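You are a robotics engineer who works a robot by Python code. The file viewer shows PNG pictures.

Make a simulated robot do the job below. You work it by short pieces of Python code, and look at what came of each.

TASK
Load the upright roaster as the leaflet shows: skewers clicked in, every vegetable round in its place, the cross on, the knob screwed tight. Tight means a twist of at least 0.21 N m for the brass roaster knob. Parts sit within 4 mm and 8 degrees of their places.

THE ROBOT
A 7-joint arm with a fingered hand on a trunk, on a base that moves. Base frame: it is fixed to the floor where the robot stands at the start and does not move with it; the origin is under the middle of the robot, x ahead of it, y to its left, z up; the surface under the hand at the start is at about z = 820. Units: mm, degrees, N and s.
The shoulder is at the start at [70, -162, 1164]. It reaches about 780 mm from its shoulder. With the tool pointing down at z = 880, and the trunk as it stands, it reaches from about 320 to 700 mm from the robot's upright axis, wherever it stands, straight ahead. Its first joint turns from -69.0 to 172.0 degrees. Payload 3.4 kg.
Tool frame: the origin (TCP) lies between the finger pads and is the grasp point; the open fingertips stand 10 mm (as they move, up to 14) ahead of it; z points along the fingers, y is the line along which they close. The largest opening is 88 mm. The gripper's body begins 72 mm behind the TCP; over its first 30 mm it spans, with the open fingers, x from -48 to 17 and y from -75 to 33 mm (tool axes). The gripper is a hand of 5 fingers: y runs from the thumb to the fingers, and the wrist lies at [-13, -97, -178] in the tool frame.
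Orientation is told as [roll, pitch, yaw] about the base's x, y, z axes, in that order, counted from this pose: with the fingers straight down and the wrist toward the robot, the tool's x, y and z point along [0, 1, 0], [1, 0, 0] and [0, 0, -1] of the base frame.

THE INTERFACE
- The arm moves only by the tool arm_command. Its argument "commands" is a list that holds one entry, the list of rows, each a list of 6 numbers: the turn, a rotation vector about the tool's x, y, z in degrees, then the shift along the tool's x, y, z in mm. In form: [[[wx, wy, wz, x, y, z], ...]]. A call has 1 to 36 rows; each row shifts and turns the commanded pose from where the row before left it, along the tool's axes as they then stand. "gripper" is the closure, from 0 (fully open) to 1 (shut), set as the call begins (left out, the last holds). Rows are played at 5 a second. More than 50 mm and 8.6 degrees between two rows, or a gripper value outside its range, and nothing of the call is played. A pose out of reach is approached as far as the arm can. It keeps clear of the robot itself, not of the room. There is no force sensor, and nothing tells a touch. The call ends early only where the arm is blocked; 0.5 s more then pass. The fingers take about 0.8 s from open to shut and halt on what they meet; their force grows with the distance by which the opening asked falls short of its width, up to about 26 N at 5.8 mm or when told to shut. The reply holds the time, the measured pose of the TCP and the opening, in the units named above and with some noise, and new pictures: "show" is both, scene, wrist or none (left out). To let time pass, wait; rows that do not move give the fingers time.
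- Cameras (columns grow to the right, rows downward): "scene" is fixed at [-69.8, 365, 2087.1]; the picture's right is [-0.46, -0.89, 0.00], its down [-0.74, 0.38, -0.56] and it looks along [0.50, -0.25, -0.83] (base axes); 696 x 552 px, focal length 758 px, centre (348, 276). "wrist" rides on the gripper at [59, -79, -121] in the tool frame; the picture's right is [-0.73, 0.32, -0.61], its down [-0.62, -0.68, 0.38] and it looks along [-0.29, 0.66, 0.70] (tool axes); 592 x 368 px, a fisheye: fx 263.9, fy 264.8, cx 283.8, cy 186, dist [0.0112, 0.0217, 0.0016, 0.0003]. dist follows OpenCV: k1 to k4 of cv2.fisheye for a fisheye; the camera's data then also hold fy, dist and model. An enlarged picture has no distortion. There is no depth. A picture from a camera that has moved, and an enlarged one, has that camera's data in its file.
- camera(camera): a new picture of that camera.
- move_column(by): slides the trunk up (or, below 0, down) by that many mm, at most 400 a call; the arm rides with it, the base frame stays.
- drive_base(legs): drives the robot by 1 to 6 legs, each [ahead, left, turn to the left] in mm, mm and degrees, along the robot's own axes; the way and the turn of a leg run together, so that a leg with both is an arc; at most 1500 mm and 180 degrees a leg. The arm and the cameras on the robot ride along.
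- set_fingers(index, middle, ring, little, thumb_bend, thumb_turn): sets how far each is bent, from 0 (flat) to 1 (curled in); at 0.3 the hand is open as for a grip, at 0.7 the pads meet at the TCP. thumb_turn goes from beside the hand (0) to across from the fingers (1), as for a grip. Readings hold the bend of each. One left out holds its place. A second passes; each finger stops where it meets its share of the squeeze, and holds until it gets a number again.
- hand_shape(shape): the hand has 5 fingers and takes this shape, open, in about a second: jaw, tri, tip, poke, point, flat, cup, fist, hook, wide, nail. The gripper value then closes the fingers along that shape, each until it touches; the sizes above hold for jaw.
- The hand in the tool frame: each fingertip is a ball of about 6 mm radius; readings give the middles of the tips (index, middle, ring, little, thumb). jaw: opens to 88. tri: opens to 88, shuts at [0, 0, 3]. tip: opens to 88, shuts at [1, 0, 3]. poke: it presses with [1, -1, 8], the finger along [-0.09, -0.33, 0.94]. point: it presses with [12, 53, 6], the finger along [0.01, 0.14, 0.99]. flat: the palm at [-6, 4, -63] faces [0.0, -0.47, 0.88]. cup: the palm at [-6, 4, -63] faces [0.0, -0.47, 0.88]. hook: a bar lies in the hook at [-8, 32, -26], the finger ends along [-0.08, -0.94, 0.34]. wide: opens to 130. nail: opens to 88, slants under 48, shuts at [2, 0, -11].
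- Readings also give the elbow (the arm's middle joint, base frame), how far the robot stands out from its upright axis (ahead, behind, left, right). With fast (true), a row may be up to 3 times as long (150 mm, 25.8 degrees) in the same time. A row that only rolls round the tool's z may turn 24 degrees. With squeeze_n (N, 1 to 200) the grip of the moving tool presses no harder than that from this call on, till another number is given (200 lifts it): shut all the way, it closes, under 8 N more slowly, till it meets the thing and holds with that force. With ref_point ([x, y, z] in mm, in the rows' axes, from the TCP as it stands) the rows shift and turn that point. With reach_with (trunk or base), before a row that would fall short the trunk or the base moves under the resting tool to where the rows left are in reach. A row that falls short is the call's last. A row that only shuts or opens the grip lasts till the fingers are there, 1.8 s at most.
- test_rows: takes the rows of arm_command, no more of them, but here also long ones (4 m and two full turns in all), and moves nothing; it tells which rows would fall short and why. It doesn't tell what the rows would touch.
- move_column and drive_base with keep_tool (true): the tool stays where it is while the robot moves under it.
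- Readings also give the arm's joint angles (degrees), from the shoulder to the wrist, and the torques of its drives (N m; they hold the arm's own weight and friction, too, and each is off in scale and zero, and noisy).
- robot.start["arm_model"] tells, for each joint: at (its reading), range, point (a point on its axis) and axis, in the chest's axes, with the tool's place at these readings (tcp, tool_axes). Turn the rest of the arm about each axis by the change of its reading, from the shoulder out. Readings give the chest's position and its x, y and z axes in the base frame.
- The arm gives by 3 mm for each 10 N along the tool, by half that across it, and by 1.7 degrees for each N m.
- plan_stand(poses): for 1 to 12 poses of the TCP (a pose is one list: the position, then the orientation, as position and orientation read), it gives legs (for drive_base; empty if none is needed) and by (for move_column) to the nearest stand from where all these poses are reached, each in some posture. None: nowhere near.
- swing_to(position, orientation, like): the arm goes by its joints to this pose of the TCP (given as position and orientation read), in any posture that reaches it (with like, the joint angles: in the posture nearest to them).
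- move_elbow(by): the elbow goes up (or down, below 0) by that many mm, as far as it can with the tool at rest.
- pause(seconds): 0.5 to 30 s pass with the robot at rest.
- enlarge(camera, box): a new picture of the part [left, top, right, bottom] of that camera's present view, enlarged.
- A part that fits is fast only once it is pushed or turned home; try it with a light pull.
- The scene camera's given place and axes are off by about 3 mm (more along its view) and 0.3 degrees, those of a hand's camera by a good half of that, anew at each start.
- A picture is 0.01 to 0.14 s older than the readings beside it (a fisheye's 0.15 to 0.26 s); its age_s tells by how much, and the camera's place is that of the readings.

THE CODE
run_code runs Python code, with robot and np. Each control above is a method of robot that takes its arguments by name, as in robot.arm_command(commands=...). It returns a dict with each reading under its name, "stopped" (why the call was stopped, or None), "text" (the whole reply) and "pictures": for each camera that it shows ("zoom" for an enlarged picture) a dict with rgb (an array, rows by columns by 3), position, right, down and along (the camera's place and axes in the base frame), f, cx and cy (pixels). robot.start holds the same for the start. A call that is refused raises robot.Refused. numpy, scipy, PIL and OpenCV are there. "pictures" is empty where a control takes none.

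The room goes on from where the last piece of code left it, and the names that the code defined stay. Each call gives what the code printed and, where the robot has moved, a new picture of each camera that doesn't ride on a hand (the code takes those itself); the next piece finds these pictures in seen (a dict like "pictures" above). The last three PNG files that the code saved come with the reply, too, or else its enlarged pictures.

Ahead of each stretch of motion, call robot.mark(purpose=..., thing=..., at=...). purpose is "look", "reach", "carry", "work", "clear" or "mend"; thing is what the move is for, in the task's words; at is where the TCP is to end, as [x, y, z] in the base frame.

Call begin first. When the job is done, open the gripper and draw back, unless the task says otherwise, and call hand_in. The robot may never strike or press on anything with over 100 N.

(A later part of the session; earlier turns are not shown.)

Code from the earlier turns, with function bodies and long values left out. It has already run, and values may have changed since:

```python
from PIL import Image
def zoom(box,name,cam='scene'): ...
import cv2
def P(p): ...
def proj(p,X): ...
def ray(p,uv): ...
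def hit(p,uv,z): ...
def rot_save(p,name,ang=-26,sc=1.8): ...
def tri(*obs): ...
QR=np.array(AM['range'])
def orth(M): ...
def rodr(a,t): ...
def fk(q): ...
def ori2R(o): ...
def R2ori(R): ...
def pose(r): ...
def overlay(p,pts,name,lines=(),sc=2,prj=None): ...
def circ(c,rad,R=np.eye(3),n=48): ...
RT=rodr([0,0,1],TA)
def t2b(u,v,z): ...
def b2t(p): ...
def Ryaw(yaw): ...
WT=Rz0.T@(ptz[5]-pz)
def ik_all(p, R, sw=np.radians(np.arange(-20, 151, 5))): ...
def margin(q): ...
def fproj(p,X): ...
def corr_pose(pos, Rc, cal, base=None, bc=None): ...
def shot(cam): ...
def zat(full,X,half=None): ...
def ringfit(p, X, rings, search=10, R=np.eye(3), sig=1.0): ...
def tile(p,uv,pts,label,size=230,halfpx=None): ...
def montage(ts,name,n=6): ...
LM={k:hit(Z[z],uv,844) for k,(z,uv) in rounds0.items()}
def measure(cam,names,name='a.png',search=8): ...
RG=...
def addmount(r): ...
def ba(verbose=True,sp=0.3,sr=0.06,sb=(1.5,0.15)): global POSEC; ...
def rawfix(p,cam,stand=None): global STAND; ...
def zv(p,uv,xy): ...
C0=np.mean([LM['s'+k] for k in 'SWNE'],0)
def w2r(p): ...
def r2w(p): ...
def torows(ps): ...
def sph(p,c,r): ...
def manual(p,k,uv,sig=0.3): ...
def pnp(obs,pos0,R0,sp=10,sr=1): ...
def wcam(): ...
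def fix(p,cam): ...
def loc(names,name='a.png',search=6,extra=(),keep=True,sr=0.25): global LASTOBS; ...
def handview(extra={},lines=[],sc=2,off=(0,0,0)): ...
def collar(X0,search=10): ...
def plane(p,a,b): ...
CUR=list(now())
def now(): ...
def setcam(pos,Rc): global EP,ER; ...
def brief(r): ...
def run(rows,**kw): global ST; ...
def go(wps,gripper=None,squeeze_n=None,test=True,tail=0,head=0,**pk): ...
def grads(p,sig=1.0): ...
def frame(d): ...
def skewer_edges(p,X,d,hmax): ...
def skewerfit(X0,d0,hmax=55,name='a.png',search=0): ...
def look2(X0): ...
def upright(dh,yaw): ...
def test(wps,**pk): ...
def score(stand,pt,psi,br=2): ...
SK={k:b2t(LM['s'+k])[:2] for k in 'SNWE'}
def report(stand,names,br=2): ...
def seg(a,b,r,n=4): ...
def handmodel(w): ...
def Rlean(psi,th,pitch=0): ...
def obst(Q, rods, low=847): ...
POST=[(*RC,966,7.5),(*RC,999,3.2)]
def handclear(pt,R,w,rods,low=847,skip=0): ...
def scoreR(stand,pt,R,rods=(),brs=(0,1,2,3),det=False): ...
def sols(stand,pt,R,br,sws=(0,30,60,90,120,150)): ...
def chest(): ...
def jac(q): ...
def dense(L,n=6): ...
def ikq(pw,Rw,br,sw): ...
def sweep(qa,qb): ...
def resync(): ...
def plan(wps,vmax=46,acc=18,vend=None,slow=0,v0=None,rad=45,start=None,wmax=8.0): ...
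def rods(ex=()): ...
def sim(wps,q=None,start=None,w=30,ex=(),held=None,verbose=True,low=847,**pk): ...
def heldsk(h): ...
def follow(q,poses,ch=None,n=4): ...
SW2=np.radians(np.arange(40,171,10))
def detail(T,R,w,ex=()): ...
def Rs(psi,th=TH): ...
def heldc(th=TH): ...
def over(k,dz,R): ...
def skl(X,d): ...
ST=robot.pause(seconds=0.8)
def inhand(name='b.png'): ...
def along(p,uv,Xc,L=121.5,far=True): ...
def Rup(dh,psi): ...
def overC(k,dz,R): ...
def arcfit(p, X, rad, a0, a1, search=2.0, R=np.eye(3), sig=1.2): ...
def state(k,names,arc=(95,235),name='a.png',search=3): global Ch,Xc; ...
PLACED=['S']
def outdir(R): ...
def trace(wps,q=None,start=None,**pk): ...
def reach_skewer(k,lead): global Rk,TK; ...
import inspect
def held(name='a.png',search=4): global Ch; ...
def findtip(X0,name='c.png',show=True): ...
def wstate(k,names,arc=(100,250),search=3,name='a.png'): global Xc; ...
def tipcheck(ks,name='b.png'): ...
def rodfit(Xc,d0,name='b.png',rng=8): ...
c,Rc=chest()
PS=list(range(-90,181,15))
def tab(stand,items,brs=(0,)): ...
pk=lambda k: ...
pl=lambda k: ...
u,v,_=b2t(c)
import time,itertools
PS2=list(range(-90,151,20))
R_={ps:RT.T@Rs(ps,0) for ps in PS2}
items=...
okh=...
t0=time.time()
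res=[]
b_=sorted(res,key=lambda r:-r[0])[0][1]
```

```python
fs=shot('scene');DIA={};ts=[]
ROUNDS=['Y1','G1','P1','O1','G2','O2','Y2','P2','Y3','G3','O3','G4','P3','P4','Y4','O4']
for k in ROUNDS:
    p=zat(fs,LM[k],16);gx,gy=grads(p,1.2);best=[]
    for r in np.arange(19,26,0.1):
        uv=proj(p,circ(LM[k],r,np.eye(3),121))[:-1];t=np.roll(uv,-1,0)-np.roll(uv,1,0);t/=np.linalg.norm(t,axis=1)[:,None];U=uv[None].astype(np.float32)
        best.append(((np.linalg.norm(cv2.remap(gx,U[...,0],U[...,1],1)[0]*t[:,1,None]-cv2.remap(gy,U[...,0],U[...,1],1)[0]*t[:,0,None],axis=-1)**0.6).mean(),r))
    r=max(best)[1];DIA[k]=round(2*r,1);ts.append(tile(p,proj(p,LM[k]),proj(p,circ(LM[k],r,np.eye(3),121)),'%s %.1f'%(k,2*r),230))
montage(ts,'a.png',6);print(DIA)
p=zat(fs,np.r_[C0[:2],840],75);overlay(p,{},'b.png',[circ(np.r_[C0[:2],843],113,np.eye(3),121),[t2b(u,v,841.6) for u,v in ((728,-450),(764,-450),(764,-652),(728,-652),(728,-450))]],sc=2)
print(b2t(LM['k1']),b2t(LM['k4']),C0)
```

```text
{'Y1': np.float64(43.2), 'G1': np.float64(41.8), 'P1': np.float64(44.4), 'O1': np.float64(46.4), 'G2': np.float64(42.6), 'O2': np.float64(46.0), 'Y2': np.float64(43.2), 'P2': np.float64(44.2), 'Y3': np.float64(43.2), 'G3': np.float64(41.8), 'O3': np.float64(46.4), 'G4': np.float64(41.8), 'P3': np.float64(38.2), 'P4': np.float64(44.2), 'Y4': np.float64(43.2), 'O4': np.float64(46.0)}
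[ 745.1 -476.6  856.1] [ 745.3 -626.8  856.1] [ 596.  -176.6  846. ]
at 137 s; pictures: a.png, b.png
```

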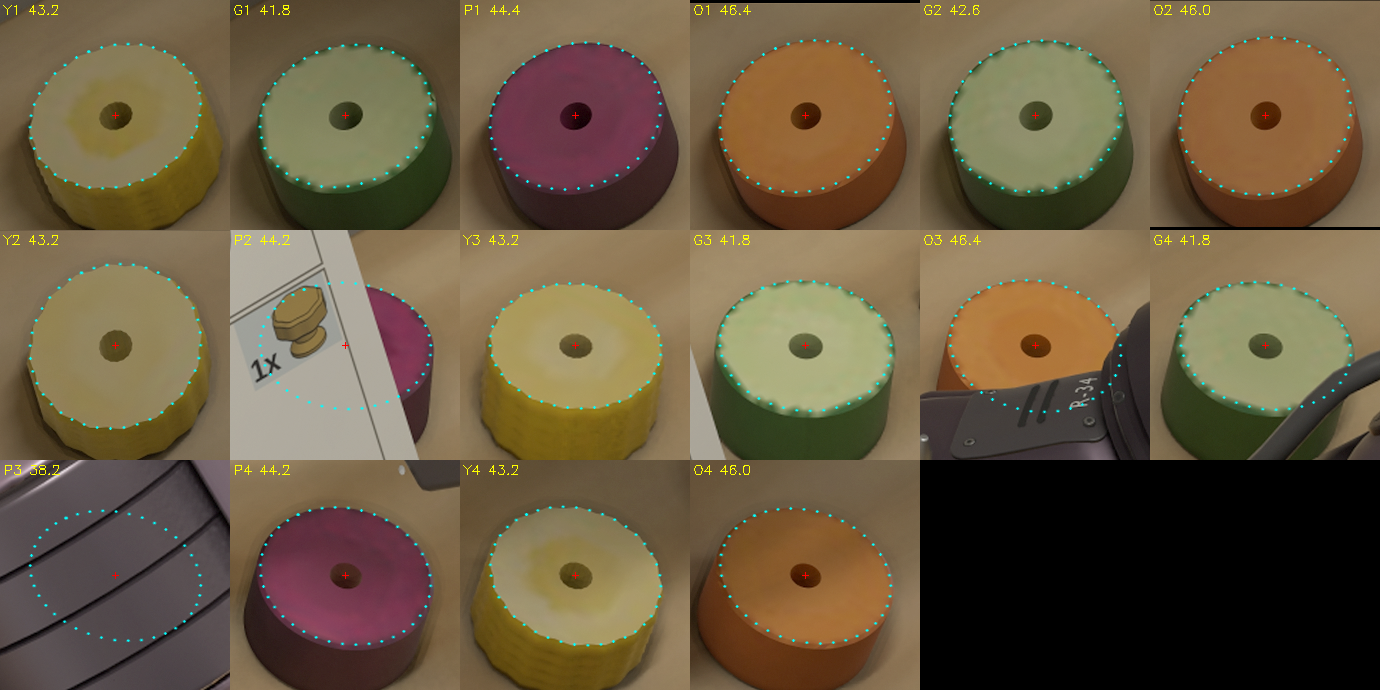

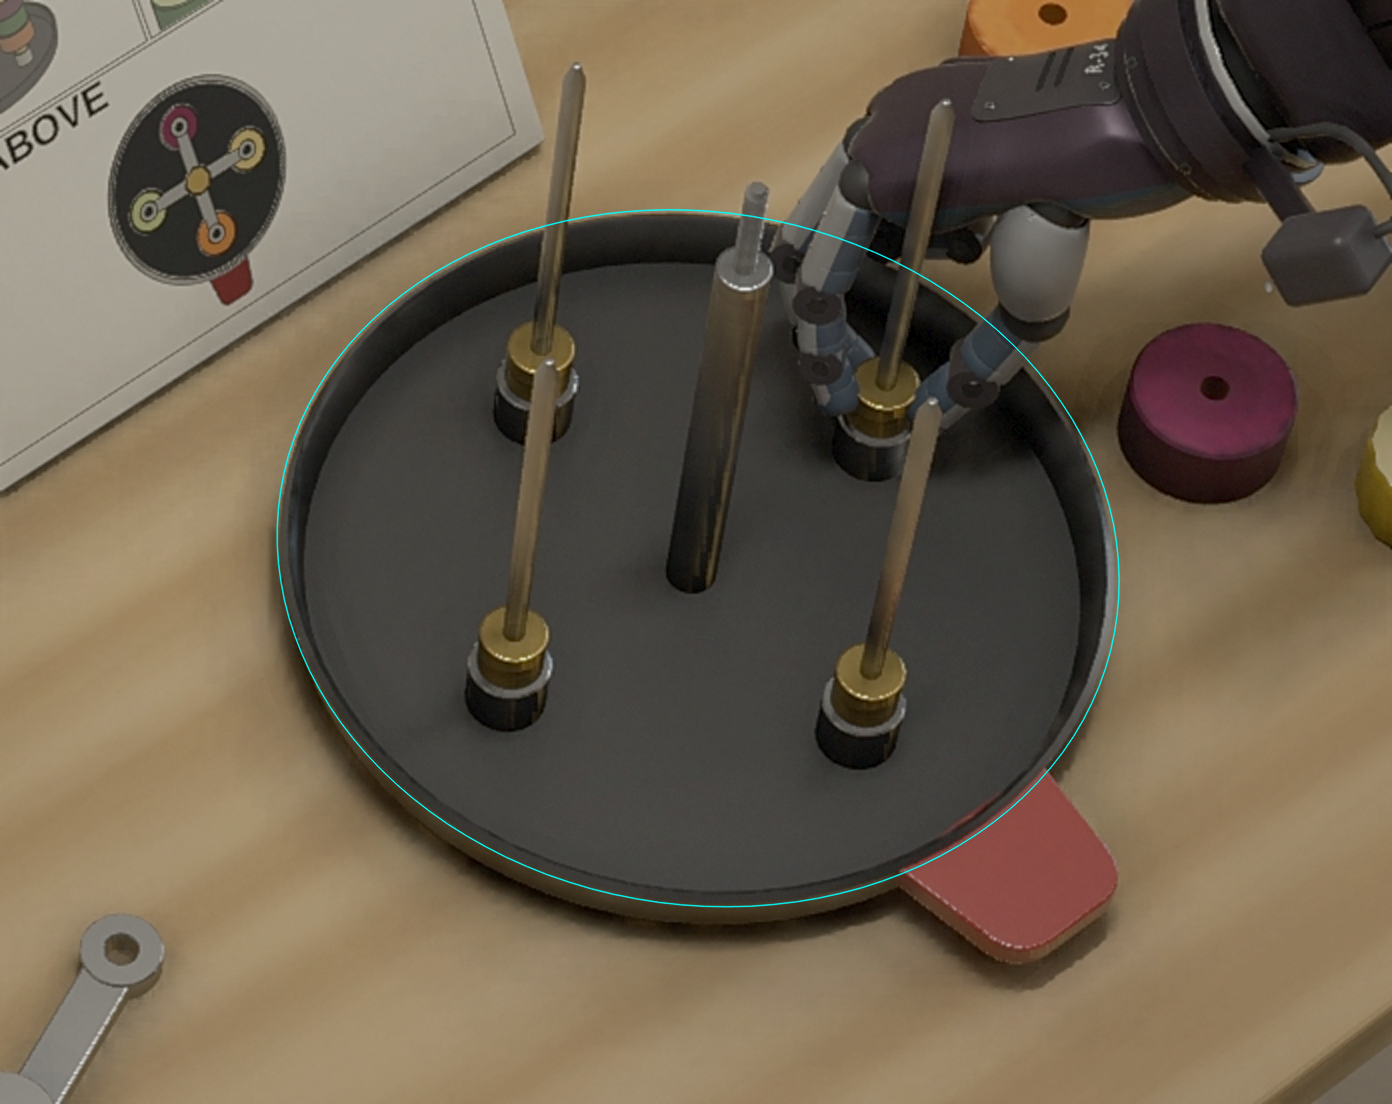

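```python
DI={'Y':44.,'G':44.,'P':45.,'O':47.};TABLE=list(ROUNDS);STACK={k:[] for k in 'SWNE'};CT=b2t(C0)[:2];TIPZ=982.3;GZ=837.5;GOPEN=0.29
def rods(ex=()):
    o=POST+[(*SK[k],TIPZ,3.2) for k in PLACED if k not in ex]+[(*SK[k],861,11) for k in PLACED if k not in ex]
    o+=[(*SK[k],860.8+24*len(s),23.5) for k,s in STACK.items() if s and k not in ex]
    o+=[(*b2t(LM[k])[:2],846.8,DI[k[0]]/2) for k in TABLE if k not in ex]
    if 'cross' not in ex: o+=[(519.4,-23.1,843,15),(519.4,-23.1,830,77)]
    if 'knob' not in ex: o+=[(427.5,131.3,852,17)]
    return o
def obst(Q,rods,low=822.8):
    P_=Q[:,:3];r=Q[:,3];c=[P_[:,2]-r-min(low,822.8)]
    for (u,v,z,rr) in rods: c.append(np.hypot(np.maximum(0,np.hypot(P_[:,0]-u,P_[:,1]-v)-rr),np.maximum(0,P_[:,2]-z))-r)
    c.append(np.hypot(np.maximum(0,np.abs(np.hypot(P_[:,0]-CT[0],P_[:,1]-CT[1])-111)-2),np.maximum(0,P_[:,2]-843))-r)
    c.append(np.linalg.norm(np.maximum(0,np.c_[np.abs(P_[:,0]-745)-18,np.abs(P_[:,1]+551.5)-101,P_[:,2]-841.6]),axis=1)-r)
    a=np.array([695.,822]);b=np.array([841.,1087]);c2=np.array([887.,822]);uz=P_[:,[0,2]]
    def sd(a,b):
        t=np.clip((uz-a)@(b-a)/((b-a)@(b-a)),0,1);return np.linalg.norm(uz-a-t[:,None]*(b-a),axis=1)
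    dd=np.minimum(sd(a,b),sd(b,c2));dv=np.maximum(0,np.maximum(-346-P_[:,1],P_[:,1]-71));c.append(np.hypot(dd,dv)-r)
    return np.min(c,axis=0)
HR=np.array([(17.5*np.cos(a),17.5*np.sin(a),z,6) for a in np.arange(0,6.28,0.5) for z in (-3,9)]+[(0,0,9,6),(9,0,9,6),(-9,0,9,6),(0,9,9,6),(0,-9,9,6)])
def Rd(psi): return Rs(psi,0)
def visible(w=62,cands=None):
    tp,tR=now();cam,Rc=wcam();H=handmodel(w)[:-4];S_=H[:,:3]@tR.T+tp;fw=dict(shot('wrist'));out=[]
    for k in cands or (TABLE+['k'+s for s in 'SWNE' if not STACK[s]]+[c for c in ('c0','c1','c2','c3') if c in LM]):
        X=LM[k];d=X-cam;L=np.linalg.norm(d);d=d/L
        if d@Rc[2]<0.3 or L>520 or -d[2]<0.33: continue
        uv=fproj(fw,X)
        if not(25<uv[0]<567 and 14<uv[1]<354): continue
        t=(S_-cam)@d;dd=np.linalg.norm(S_-cam-t[:,None]*d,axis=1)-H[:,3]
        if dd[t>0].min()<3: continue
        Q=np.array([[*b2t(cam+d*s),0] for s in np.arange(10,L-30,4)])
        if obst(Q,[r for r in rods() if r[3]>5],0).min()<2.5: continue
        out.append((L,k))
    return [k for L,k in sorted(out)][:7]
def pickwp(k,psi,lead,zab=885):
    global RP,TP
    RP=Rd(psi);TP=np.r_[LM[k][:2],GZ]
    return lead+[(np.r_[LM[k][:2],zab],RP,28),(TP,RP)]
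def overT(s,z,R): return np.r_[LM['s'+s][:2],z]-np.r_[(R@HH)[:2],0]
HH=np.array([0,0,-9.2])
tp,tR=now()
print('open at E',handclear(b2t(tp),RT.T@tR,62,rods('E'),822.8,18))
for ps in (15,30,45,60,75): print(ps,round(handclear(np.r_[b2t(LM['G3'])[:2],GZ],RT.T@Rd(ps),62,rods(['G3'])+[],800,18),1))
lead=[(tp+[0,0,12]+outdir(tR)*6,tR,8),(tp+[0,0,36]+outdir(tR)*42,tR,25)]
wp=pickwp('G3',30,lead);qq,pp=sim(wp,w=62,ex=['G3']);print(test(wp))
RQ=Rd(60)
cw=[(TP+[0,0,70],RP,30),(t2b(690,-360,1012),Rd(45),50),(overT('N',1014,RQ),RQ,10),(overT('N',1002,RQ),RQ)]
q2,p2=sim(cw,q=qq,start=pp,w=44,ex=['G3'],held=HR)
sim([(overT('N',926,RQ),RQ)],q=q2,start=p2,w=62,ex=['G3','N']);
```

```text
open at E 15.090688902582716
15 25.0
30 17.1
45 9.0
60 3.8
75 1.3
rows 8 qend [ 39.  55. -64.  73.  49. -31.  30.] minmargin 24 j4 maxdq 12 elbow [ 500. -616. 1132.] arm clr 134
   hand [9, 36, 42, 40, 24, 32, 20, 6]
ok
rows 9 qend [ 52.  60. -63. 117.  55. -58.  26.] minmargin 22 j6 maxdq 8 elbow [ 519. -626. 1180.] arm clr 140
   hand [21, 32, 20, 23, 48, 67, 35, 30, 23]
   held [15, 37, 29, 30, 54, 54, 21, 16, 5]
rows 4 qend [ 44.  57. -66. 109.  47. -49.  25.] minmargin 25 j6 maxdq 3 elbow [ 508. -619. 1149.] arm clr 104
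   hand [46, 41, 38, 37]
at 137 s; pictures: scene
```

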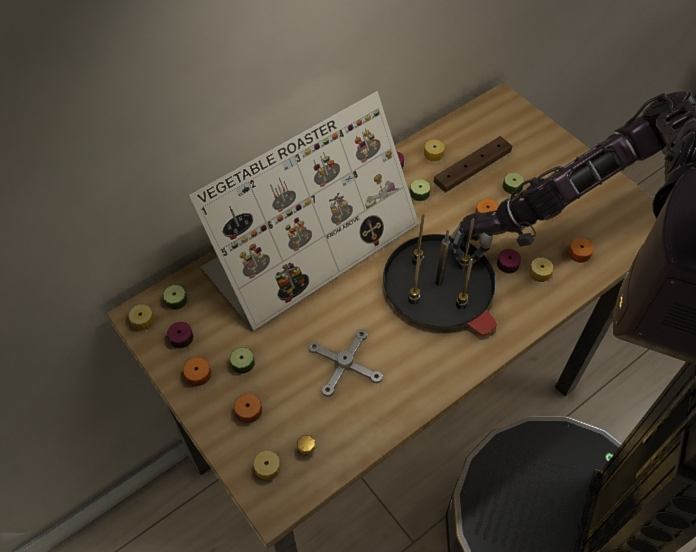

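```python
def pickwp(k,psi,lead,zab=895):
    global RP,TP
    RP=Rd(psi);TP=np.r_[LM[k][:2],GZ]
    return lead+[(np.r_[LM[k][:2],zab],RP,34),(TP,RP)]
def reachround(k,wp,release=True,what='vegetable round'):
    rows=torows(plan(wp,vend=8,slow=5));t=robot.test_rows(commands=[rows])['text'];assert 'every row is in reach' in t,t
    if release:
        robot.mark(purpose='clear',thing=what,at=np.round(wp[0][0]).tolist());run([[0]*6],gripper=GOPEN)
    robot.mark(purpose='reach',thing='vegetable round',at=TP.round().tolist())
    run(rows+[[0]*6])
    v=visible();print(v);loc(v,search=6,keep=False)
    tp,tR=now();print('round top in tool',tR.T@(LM[k]-tp))
wp=pickwp('G3',30,lead);sim(wp,w=62,vend=8,slow=5)
reachround('G3',wp,what='skewer')
p,q=handview({'G3':LM['G3']},sc=1)
```

```text
rows 9 qend [ 39.  54. -63.  73.  49. -32.  29.] minmargin 23 j4 maxdq 12 elbow [ 499. -616. 1131.] arm clr 134
   hand [8, 32, 44, 48, 24, 28, 15, 7, 6]
t 138.9 stop None read-exp [ 1.5 -1.2  0.2] ori [16.7, -4.8, 40.7] w 63.7 q [6.6, 63.2, -50.3, 117.9, 7.2, -36.4, 77.6] tq [4.38, 7.55, 3.82, 3.32, -0.2, 0.32, -0.02] cz 1277.6
t 141.6 stop None read-exp [ 0.9 -0.7  0.3] ori [0.2, 0.1, 40.5] w 63.7 q [39.4, 54.5, -64.5, 73.0, 48.9, -31.2, 29.5] tq [8.88, 7.31, 4.56, 1.8, -0.09, 0.44, 0.01] cz 1278.4
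['G3']
  n 1 max res 0.00 true tcp [ 819.29 -262.37  837.94] [-0.  -0.  40.4] vs expected [0.51 0.08 0.44] EP [-2.51 -1.77  2.14]
round top in tool [ 0.3 -0.4 -8.7]
at 142 s; pictures: scene, a.png, b.png, c.png
```

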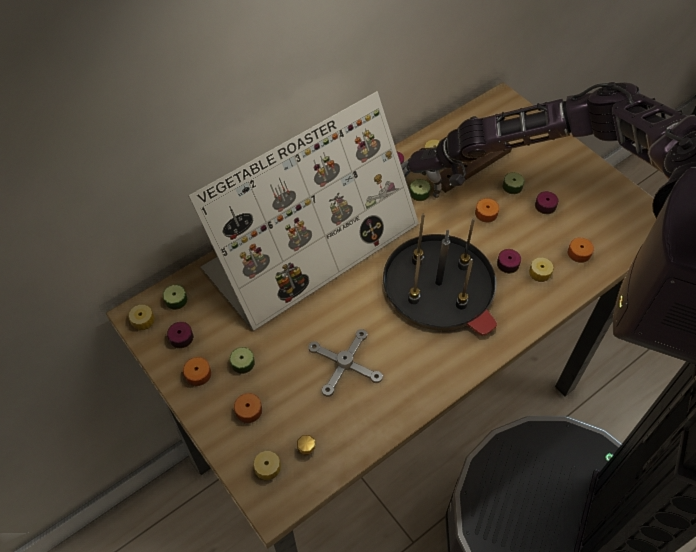

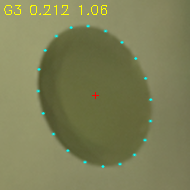

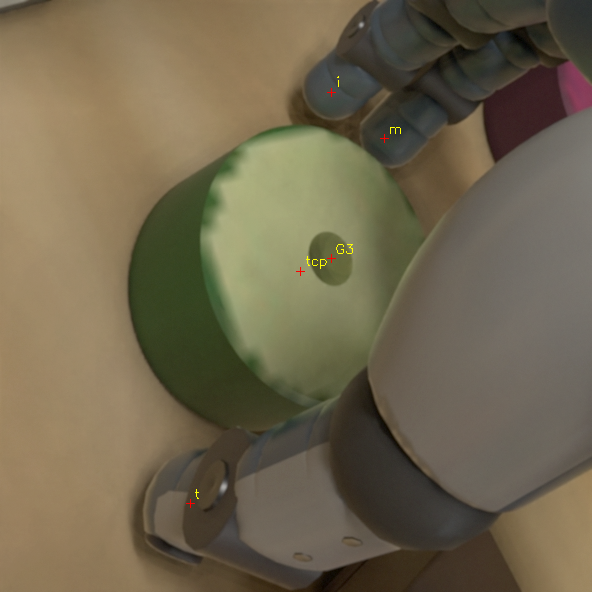

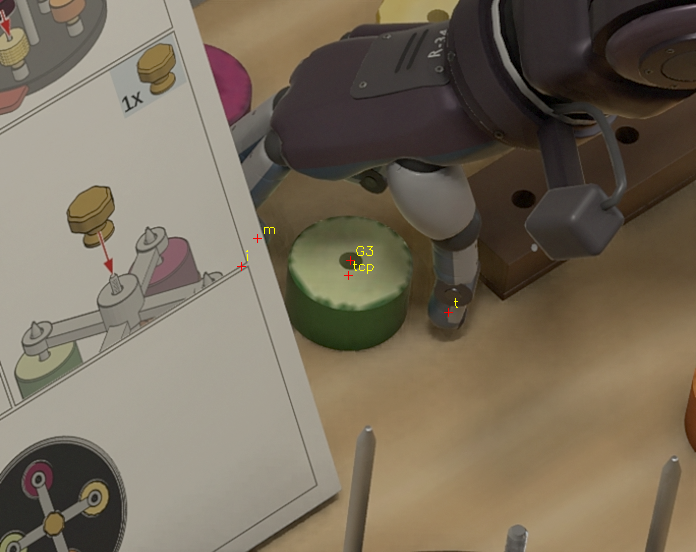

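```python
def gclose(k): return 1-(DI[k[0]]-5)/88
def inround(k,name='b.png',hz=None,s=None):
    global HH
    tp,tR=now();X0=tp+tR@HH;fw=shot('wrist');a=zat(fw,X0,60);F=frame(-tR[:,2])
    uv,v,sc_,pts=ringfit(a,X0,RG['Y'],6,F);o,d=ray(a,uv);t=((X0-o)@tR[:,2])/(d@tR[:,2]);X=o+d*t;H=tR.T@(X-tp);msg='wrist hole in tool %s v %.2f'%(H.round(2),v)
    b=zat(shot('scene'),X0-[0,0,8],24);uv2,v2,s2,pts2=ringfit(b,X,RG['Y'],3,F);X2,e=tri((a,uv),(b,uv2));msg+=' | scene v %.2f s %.2f tri %s e %.2f'%(v2,s2,(tR.T@(X2-tp)).round(2),e[0])
    if v2>0.25 and e[0]<0.5 and np.linalg.norm(X2-X)<4: X=X2;msg+=' used'
    HH=tR.T@(X-tp);r=DI[k[0]]/2;L=[circ(X,4,F,41),circ(X,r,F,61),circ(X+tR[:,2]*23.8,r,F,61)];P_={}
    if s: P_={'tip':np.r_[LM['s'+s][:2],TIPZ]};msg+='\n hole - tip %s'%(X+tR[:,2]*23.8-P_['tip']).round(2)
    ims=[]
    for p in (a,b): overlay(p,P_,'t.png',L,sc=1);ims.append(np.array(Image.open('t.png'))[:552])
    Image.fromarray(np.concatenate(ims,1)).save(name);print(msg)
def carryround(k,s,psi,mid,check=True):
    global RQ,HH
    tp,tR=now();HH=tR.T@(LM[k]-tp);HH[1]*=0.3
    run([[0]*6],gripper=gclose(k));print(ST['fingertips'])
    if not 36<ST['grip_width']<48: raise RuntimeError('width')
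    TABLE.remove(k);RQ=Rd(psi)
    cw=[(tp+[0,0,70],tR,30)]+mid+[(overT(s,1016,RQ),RQ,12),(overT(s,1002.5,RQ),RQ)]
    robot.mark(purpose='carry',thing='vegetable round',at=overT(s,926 if len(STACK[s])<3 else 948,RQ).round().tolist())
    go(cw,acc=15,tail=2,vend=8,slow=4)
    v=visible(44);print(v);loc(v,search=6,keep=False);inround(k,s=s)
import os
def overlay_quiet(): pass
carryround('G3','N',60,[(t2b(690,-360,1012),Rd(45),50)])
```

```text
t 142.6 stop None read-exp [-0.3  0.8  0.3] ori [0.2, 0.1, 40.5] w 38.8 q [39.5, 54.6, -64.4, 73.2, 49.0, -31.4, 29.5] tq [9.29, 6.76, 4.65, 1.72, -0.07, 0.41, 0.01] cz 1278.4
[[7.4, 26.1, 2.8], [-7.3, 24.9, 2.6], [-21.3, -5.9, -46.4], [-29.4, -7.2, -52.4], [0.1, -27.1, 3.0]]
t 145.1 stop None read-exp [-2.   0.4 -0.3] ori [0.2, -0.1, 70.6] w 38.4 q [52.7, 60.0, -63.8, 117.0, 55.6, -57.8, 26.4] tq [8.53, 3.74, 5.37, 1.92, -0.09, 0.48, 0.03] cz 1277.8
['kE', 'kS', 'kN', 'kW', 'c0', 'c3', 'c1']
  drop kN 2.03
  drop kS 0.63
  n 2 max res 0.07 true tcp [ 660.81 -163.6  1015.44] [ 0.03 -0.07 70.31] vs expected [-0.47  0.94 12.94] EP [-0.99 -1.2  15.34]
wrist hole in tool [ 3.6  0.9 -8.7] v 0.15 | scene v 0.07 s 0.92 tri [ 2.1  3.  -5.6] e 0.06
 hole - tip [-3.2  3.1 18. ]
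at 145 s; pictures: scene, a.png, t.png, b.png
```

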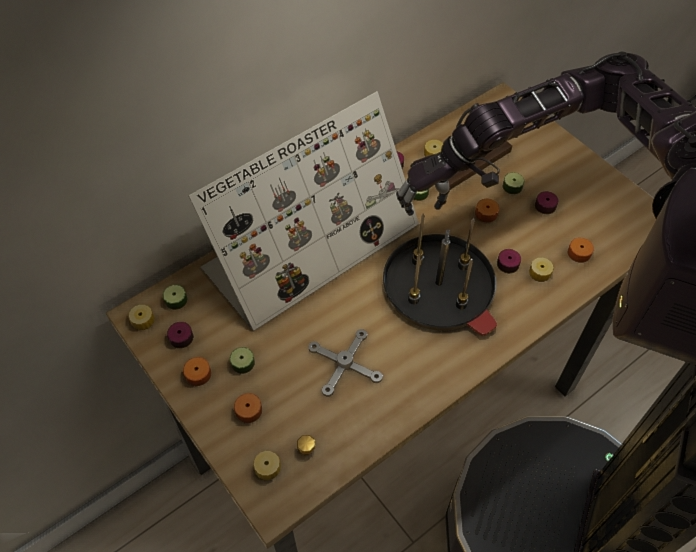

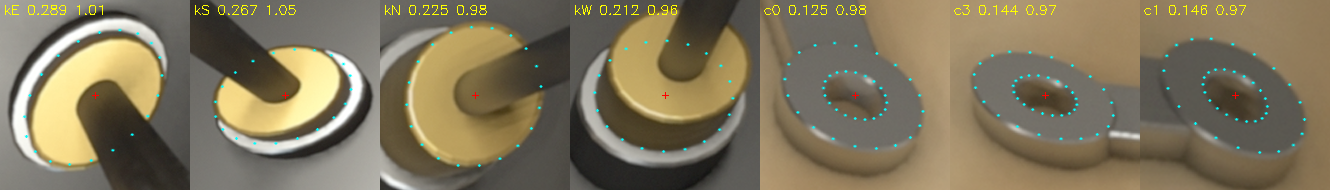

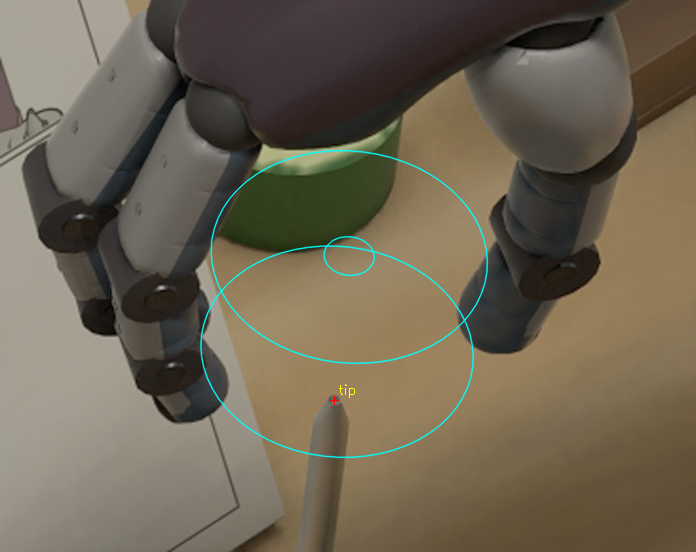

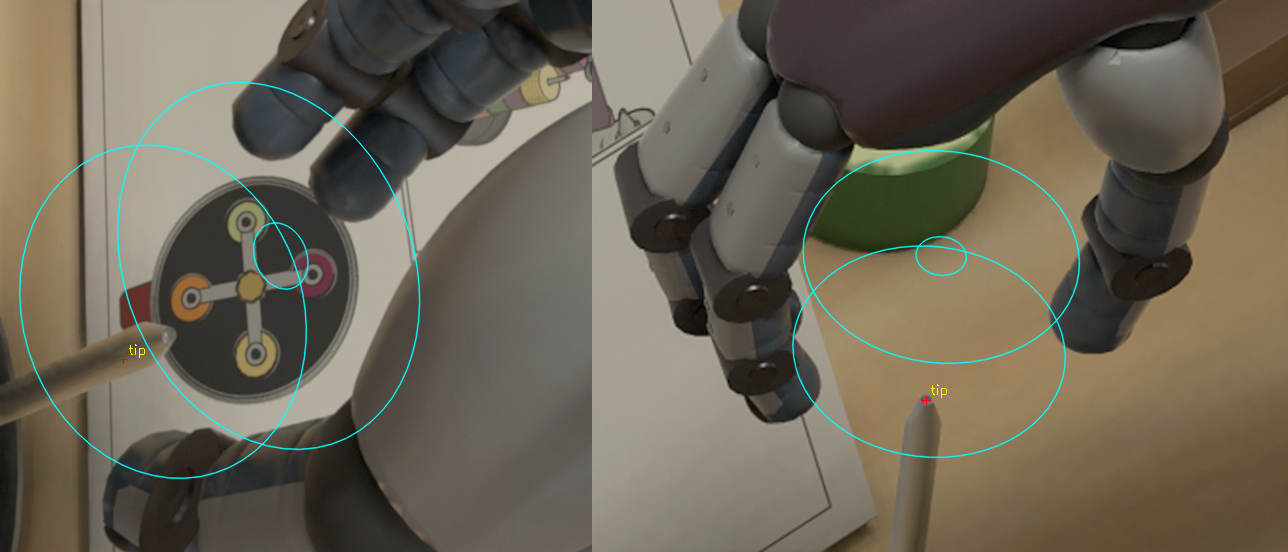

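```python
TABLE.append('G3')
EP=np.array([-2.2,-1.7,1.9]);resync();CUR[0]=overT('N',1002.5,RQ) if 0 else CUR[0];print(now()[0])
RG['K']=[(8.9,0,1),(10.8,-14.76,0.7)]
for s in 'SWNE': LM['K'+s]=LM['k'+s].copy()
loc(['KS','KW','KN','KE'],search=4,keep=False)
fs=shot('scene');p=zat(fs,LM['G3'],22);overlay(p,{},'b.png',[circ(LM['G3'],22,np.eye(3),61),circ(LM['G3']-[0,0,23.8],22,np.eye(3),61)],sc=1)
fw=shot('wrist');Image.fromarray(fw['rgb']).resize((1184,736),Image.BICUBIC).save('c.png');print(ST['fingertips'],ST['bend'])
```

```text
[ 659.6 -164.1 1002. ]
  n 4 max res 0.11 true tcp [ 660.9  -163.64 1003.62] [ 0.01 -0.08 70.54] vs expected [1.3  0.46 1.62] EP [-0.9  -1.24  3.52]
[[7.1, 24.7, 4.2], [-7.2, 25.6, 3.2], [-20.2, -5.6, -46.9], [-29.4, -7.2, -52.4], [0.1, -25.1, 3.2]] [0.52, 0.52, 0.95, 0.97, 0.54, 1.0]
at 145 s; pictures: a.png, b.png, c.png
```

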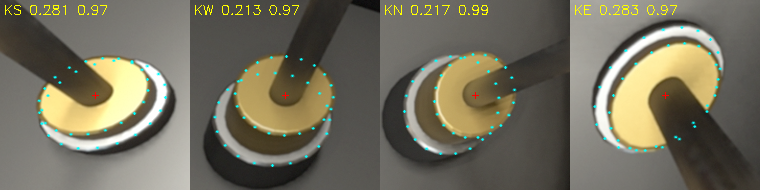

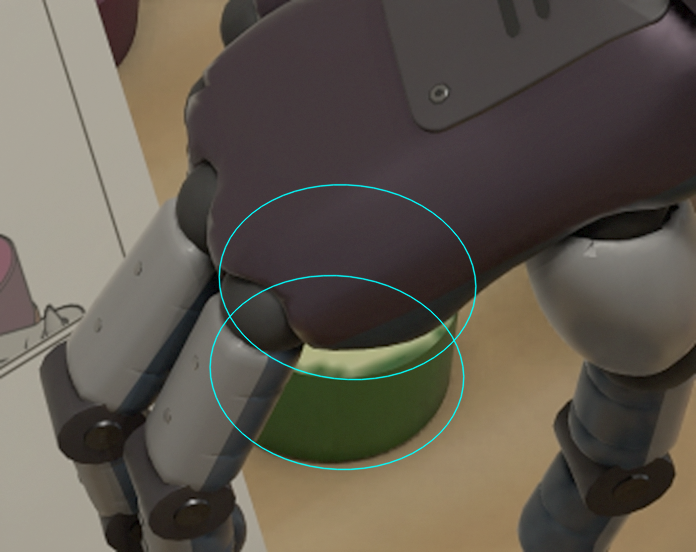

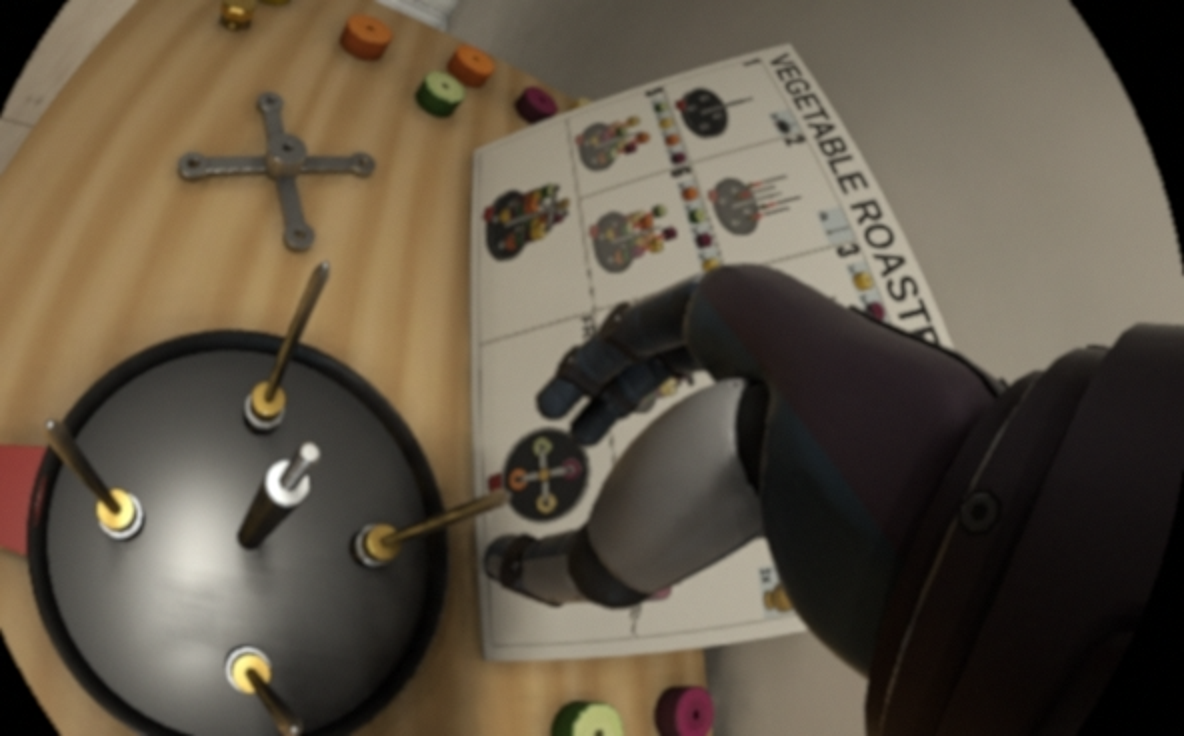

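```python
def visible(w=62,cands=None):
    tp,tR=now();cam,Rc=wcam();H=handmodel(w)[:-4];S_=H[:,:3]@tR.T+tp;fw=dict(shot('wrist'));out=[]
    if w<50: H=np.r_[H,HR];S_=H[:,:3]@tR.T+tp
    for k in cands or (TABLE+['K'+s for s in 'SWNE' if not STACK[s]]+[c for c in ('c0','c1','c2','c3') if c in LM]):
        X=LM[k];d=X-cam;L=np.linalg.norm(d);d=d/L
        if d@Rc[2]<0.3 or L>560 or -d[2]<0.33: continue
        uv=fproj(fw,X)
        if not(25<uv[0]<567 and 14<uv[1]<354): continue
        t=(S_-cam)@d;dd=np.linalg.norm(S_-cam-t[:,None]*d,axis=1)-H[:,3]
        if dd[t>0].min()<3: continue
        Q=np.array([[*b2t(cam+d*s),0] for s in np.arange(10,L-30,4)])
        if obst(Q,[r for r in rods() if r[3]>5 and r[3]<50],0).min()<2.5: continue
        out.append((L,k))
    return [k for L,k in sorted(out)][:7]
tp,tR=now()
wp=pickwp('G3',30,[(t2b(690,-365,1005),Rd(45),50)],zab=905);sim(wp,w=62,vend=8,slow=5)
robot.mark(purpose='mend',thing='vegetable round',at=TP.round().tolist())
go(wp,gripper=GOPEN,vend=8,slow=5,tail=1)
loc(['G3'],search=6,keep=False)
tp,tR=now();c_=tR.T@(LM['G3']-tp);print(c_)
p,q=handview({'G3':LM['G3']},sc=1)
```

```text
rows 9 qend [ 39.  55. -65.  73.  49. -31.  30.] minmargin 25 j6 maxdq 9 elbow [ 501. -615. 1135.] arm clr 134
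   hand [29, 41, 66, 30, 12, 27, 17, 7, 6]
t 147.3 stop None read-exp [ 2.2  0.1 -0.5] ori [0.1, 0.2, 40.6] w 64.9 q [39.5, 54.6, -64.8, 72.8, 49.2, -30.9, 29.3] tq [8.74, 6.45, 4.45, 1.48, -0.15, 0.51, 0.01] cz 1278.0
  n 1 max res 0.01 true tcp [ 818.35 -264.9   836.95] [-0.01  0.02 40.38] vs expected [-0.43 -2.44 -0.55] EP [-3.55 -3.8   3.45]
[ 1.6  1.9 -9.7]
at 147 s; pictures: scene, a.png, b.png, c.png
```

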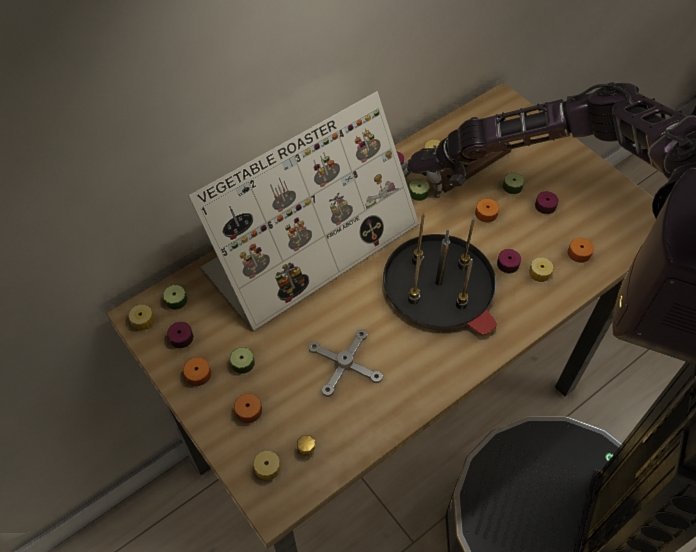

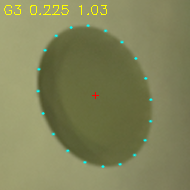

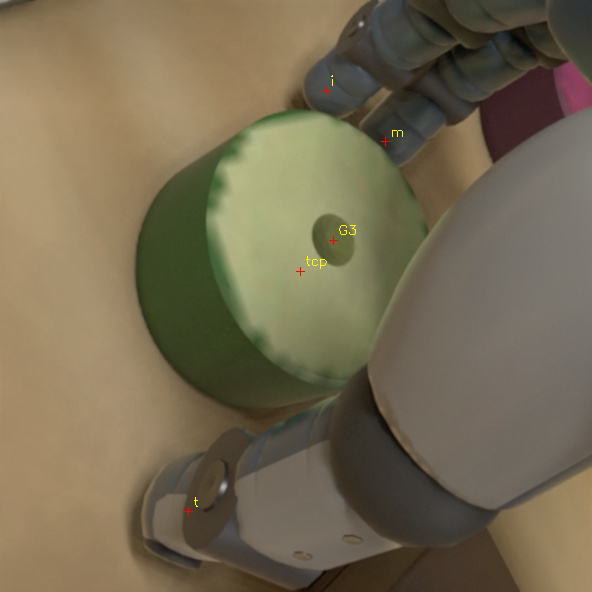

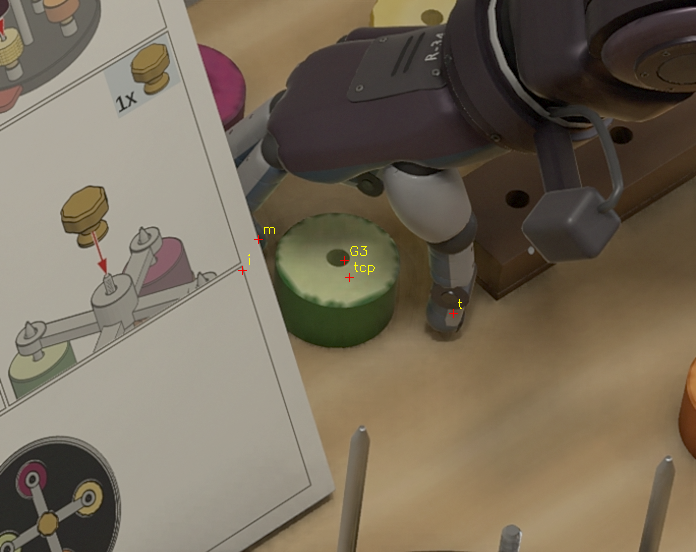

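```python
m=measure('scene',['G3'],'a.png',5);print(m['G3']['d']);LM['G3']=LM['G3']+m['G3']['d'];loc(['G3'],search=4,keep=False)
run([[0]*6]*2,gripper=0.7,squeeze_n=12);print(ST['fingertips'],ST['bend'])
tp,tR=now();HH=tR.T@(LM['G3']-tp);inround('G3')
```

```text
[2.3 1.4 0. ]
  n 1 max res 0.01 true tcp [ 819.63 -263.59  838.15] [-0.01 -0.   40.39] vs expected [1.28 1.31 1.2 ] EP [-2.27 -2.49  4.65]
t 149.1 stop None read-exp [0.  0.2 0.2] ori [0.1, 0.2, 40.6] w 32.9 q [39.4, 54.6, -64.8, 72.9, 49.1, -30.9, 29.5] tq [9.41, 6.86, 4.67, 1.67, -0.08, 0.45, -0.01] cz 1278.0
[[8.4, 21.0, 3.0], [-6.9, 20.2, 3.7], [-20.4, -6.0, -52.2], [-30.3, -6.9, -56.9], [0.0, -27.1, 2.9]] [0.56, 0.57, 0.99, 1.0, 0.55, 1.0]
wrist hole in tool [-0.3  1.  -8.4] v 0.22 | scene v 0.25 s 1.04 tri [  1.7  -1.2 -10.5] e 0.92
at 149 s; pictures: scene, a.png, t.png, b.png
```

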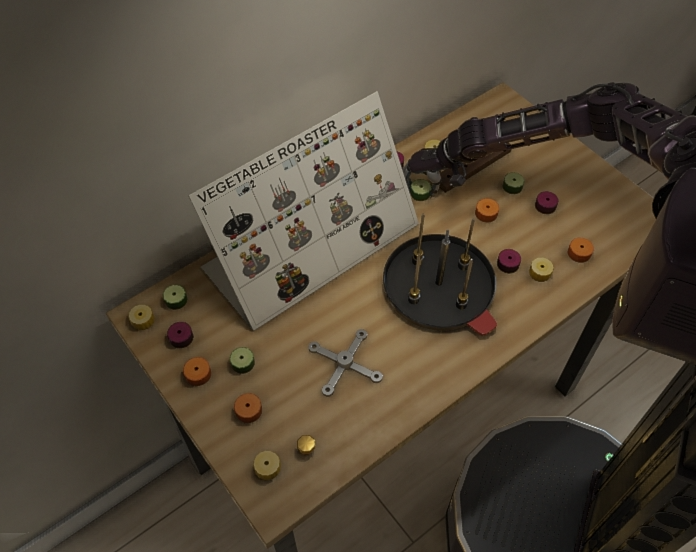

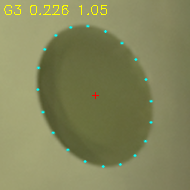

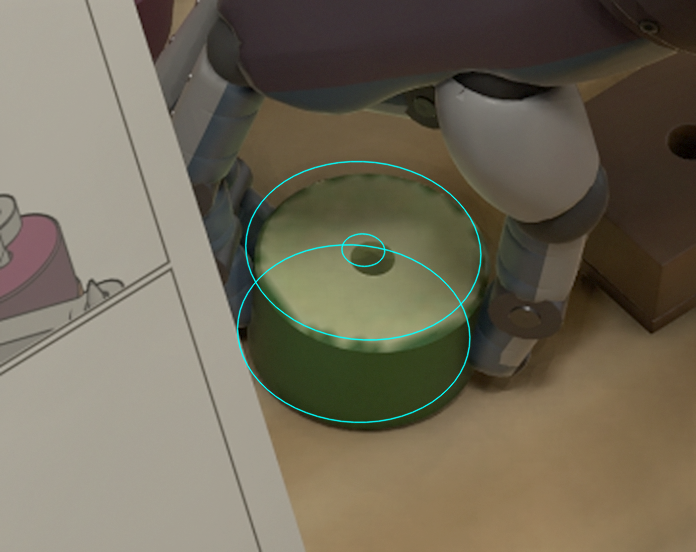

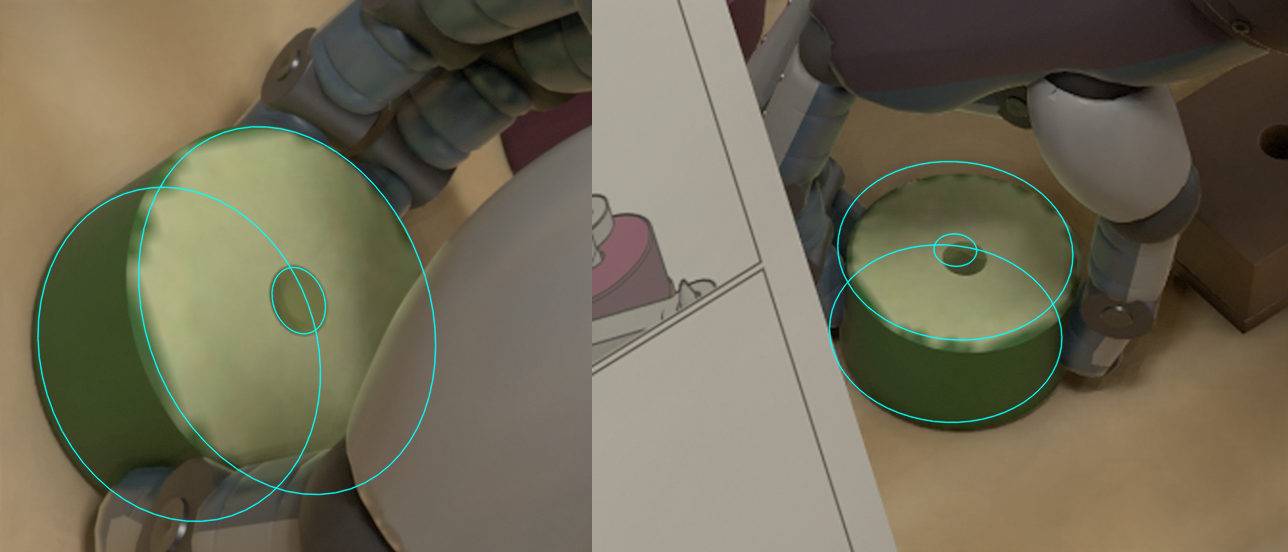

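```python
EP0=np.array([-2.0,-1.6,2.3])
def inround(k,name='b.png',s=None):
    global HH
    tp,tR=now();X0=tp+tR@HH;fw=shot('wrist');a=zat(fw,X0,60);F=frame(-tR[:,2])
    uv,v,sc_,pts=ringfit(a,X0,RG['Y'],6,F);o,d=ray(a,uv);t=((X0-o)@tR[:,2])/(d@tR[:,2]);X=o+d*t;H=tR.T@(X-tp);msg='wrist hole in tool %s v %.2f'%(H.round(2),v)
    b=zat(shot('scene'),X0-[0,0,8],24);uv2,v2,s2,pts2=ringfit(b,X,RG['Y'],4,F);X2,e=tri((a,uv),(b,uv2));msg+=' | scene v %.2f s %.2f tri %s e %.2f'%(v2,s2,(tR.T@(X2-tp)).round(2),e[0])
    if v2>0.19 and e[0]<0.6 and np.linalg.norm(X2-X)<4.5: X=X2;msg+=' used'
    HH=tR.T@(X-tp);r=DI[k[0]]/2;L=[circ(X,4,F,41),circ(X,r,F,61),circ(X+tR[:,2]*23.8,r,F,61)];P_={}
    if s: P_={'tip':np.r_[LM['s'+s][:2],TIPZ]};msg+='\n hole - tip %s'%(X+tR[:,2]*23.8-P_['tip']).round(2)
    ims=[]
    for p in (a,b): overlay(p,P_,'/tmp/t.jpg',L,sc=1);ims.append(np.array(Image.open('/tmp/t.jpg'))[:552])
    Image.fromarray(np.concatenate(ims,1)).save(name);print(msg)
def carry(k,s,psi,mid):
    global RQ
    tp,tR=now();TABLE.remove(k);RQ=Rd(psi)
    cw=[(tp+[0,0,70],tR,30)]+mid+[(overT(s,1017,RQ),RQ,12),(overT(s,1002.5,RQ),RQ)]
    robot.mark(purpose='carry',thing='vegetable round',at=overT(s,926 if len(STACK[s])<3 else 948,RQ).round().tolist())
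    go(cw,acc=15,tail=2,vend=8,slow=4)
    v=visible(44);print(v);loc(v,search=4.5,keep=False);inround(k,s=s)
CUR[0]=CUR[0]+[0,0,-2];HH=np.array([1.5,-1,-10.5])
carry('G3','N',60,[(t2b(690,-360,1012),Rd(45),50)]);print(ST['fingertips'])
```

```text
t 151.8 stop None read-exp [-0.9 -0.5  3.7] ori [0.2, -0.1, 70.4] w 32.8 q [51.9, 59.8, -62.9, 116.6, 55.4, -58.0, 26.0] tq [8.73, 3.71, 5.25, 1.6, -0.13, 0.55, -0.03] cz 1279.0
['KE', 'KS', 'KN', 'KW', 'c0', 'c3', 'c1']
  n 4 max res 0.33 true tcp [ 662.17 -164.04 1004.27] [ 0.04 -0.01 70.33] vs expected [-0.56  0.1   1.77] EP [-1.93 -1.94  2.77]
wrist hole in tool [  0.7  -0.  -10.5] v 0.24 | scene v 0.29 s 1.03 tri [  1.6  -1.1 -11.9] e 0.16 used
 hole - tip [-0.7  0.1 10.1]
[[8.2, 21.4, 2.8], [-6.7, 19.7, 4.7], [-22.3, -4.2, -55.6], [-30.4, -4.5, -58.3], [-0.4, -27.3, 2.2]]
at 152 s; pictures: scene, a.png, b.png
```

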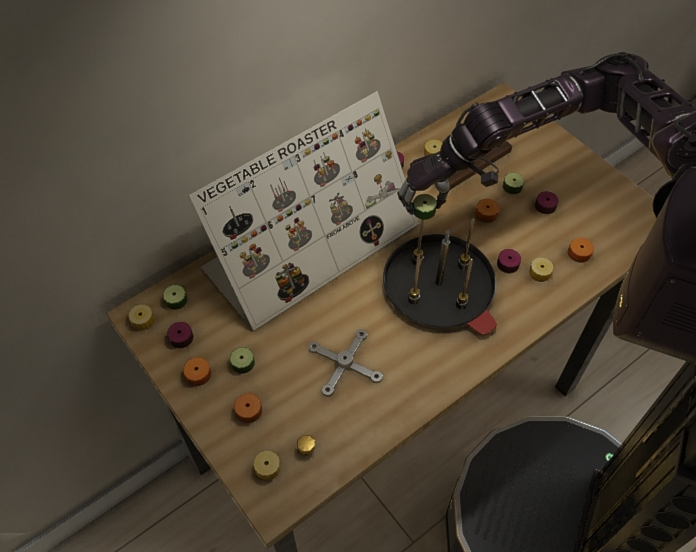

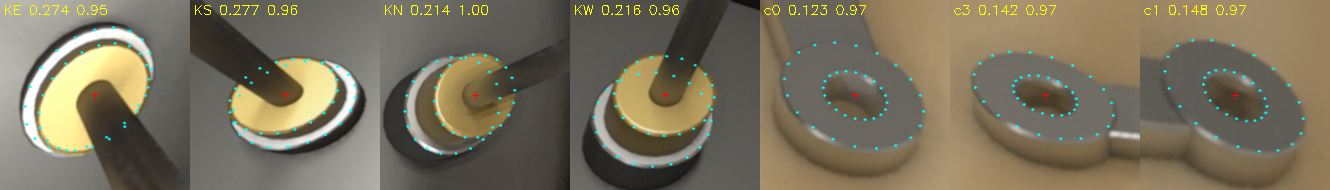

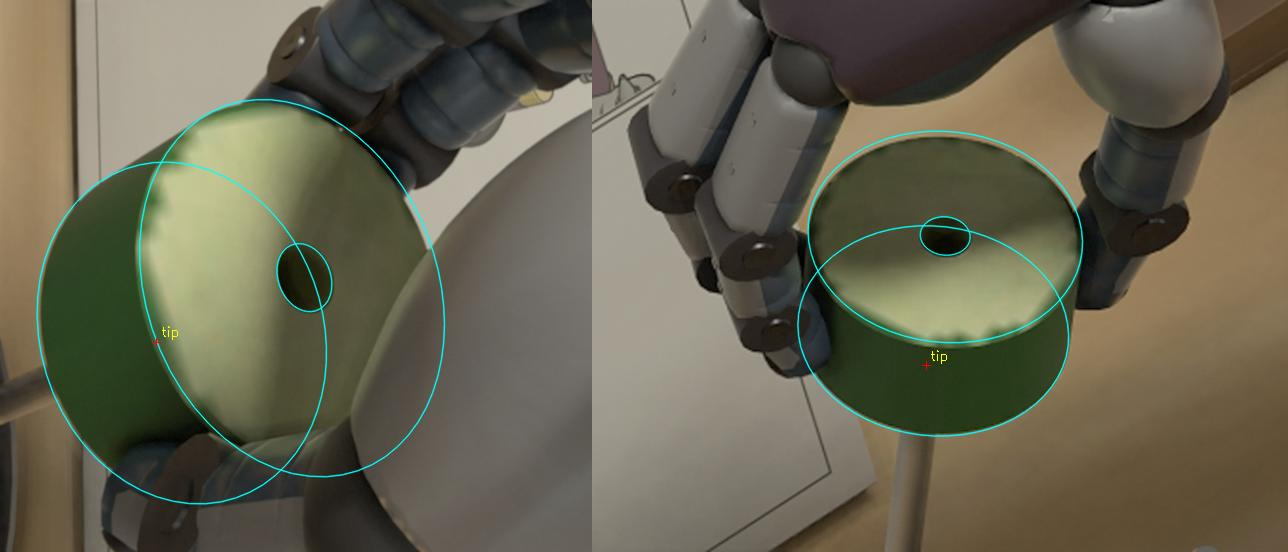

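```python
go([(overT('N',996,RQ),RQ,4),(overT('N',960,RQ),RQ)],acc=8,vmax=14,tail=1)
cmd=now()
v=visible(44);print(v);loc(v,search=4.5,keep=False);inround('G3',s='N')
```

```text
t 153.2 stop None read-exp [0.  0.2 0.6] ori [0.2, -0.1, 70.4] w 32.8 q [47.0, 58.1, -64.5, 112.7, 50.5, -52.6, 25.4] tq [8.59, 4.09, 5.22, 2.15, -0.17, 0.52, 0.0] cz 1279.0
['KE', 'KS', 'KN', 'KW', 'c0', 'c3', 'c1']
  n 6 max res 0.34 true tcp [ 662.26 -163.58  961.71] [-0.11 -0.05 70.29] vs expected [-0.57  0.51  1.71] EP [-2.54 -1.58  3.91]
wrist hole in tool [  1.4  -1.  -11.9] v 0.21 | scene v 0.17 s 1.04 tri [  1.7  -1.2 -11.9] e 0.25
 hole - tip [ -0.3   0.5 -32.5]
at 153 s; pictures: scene, a.png, b.png
```

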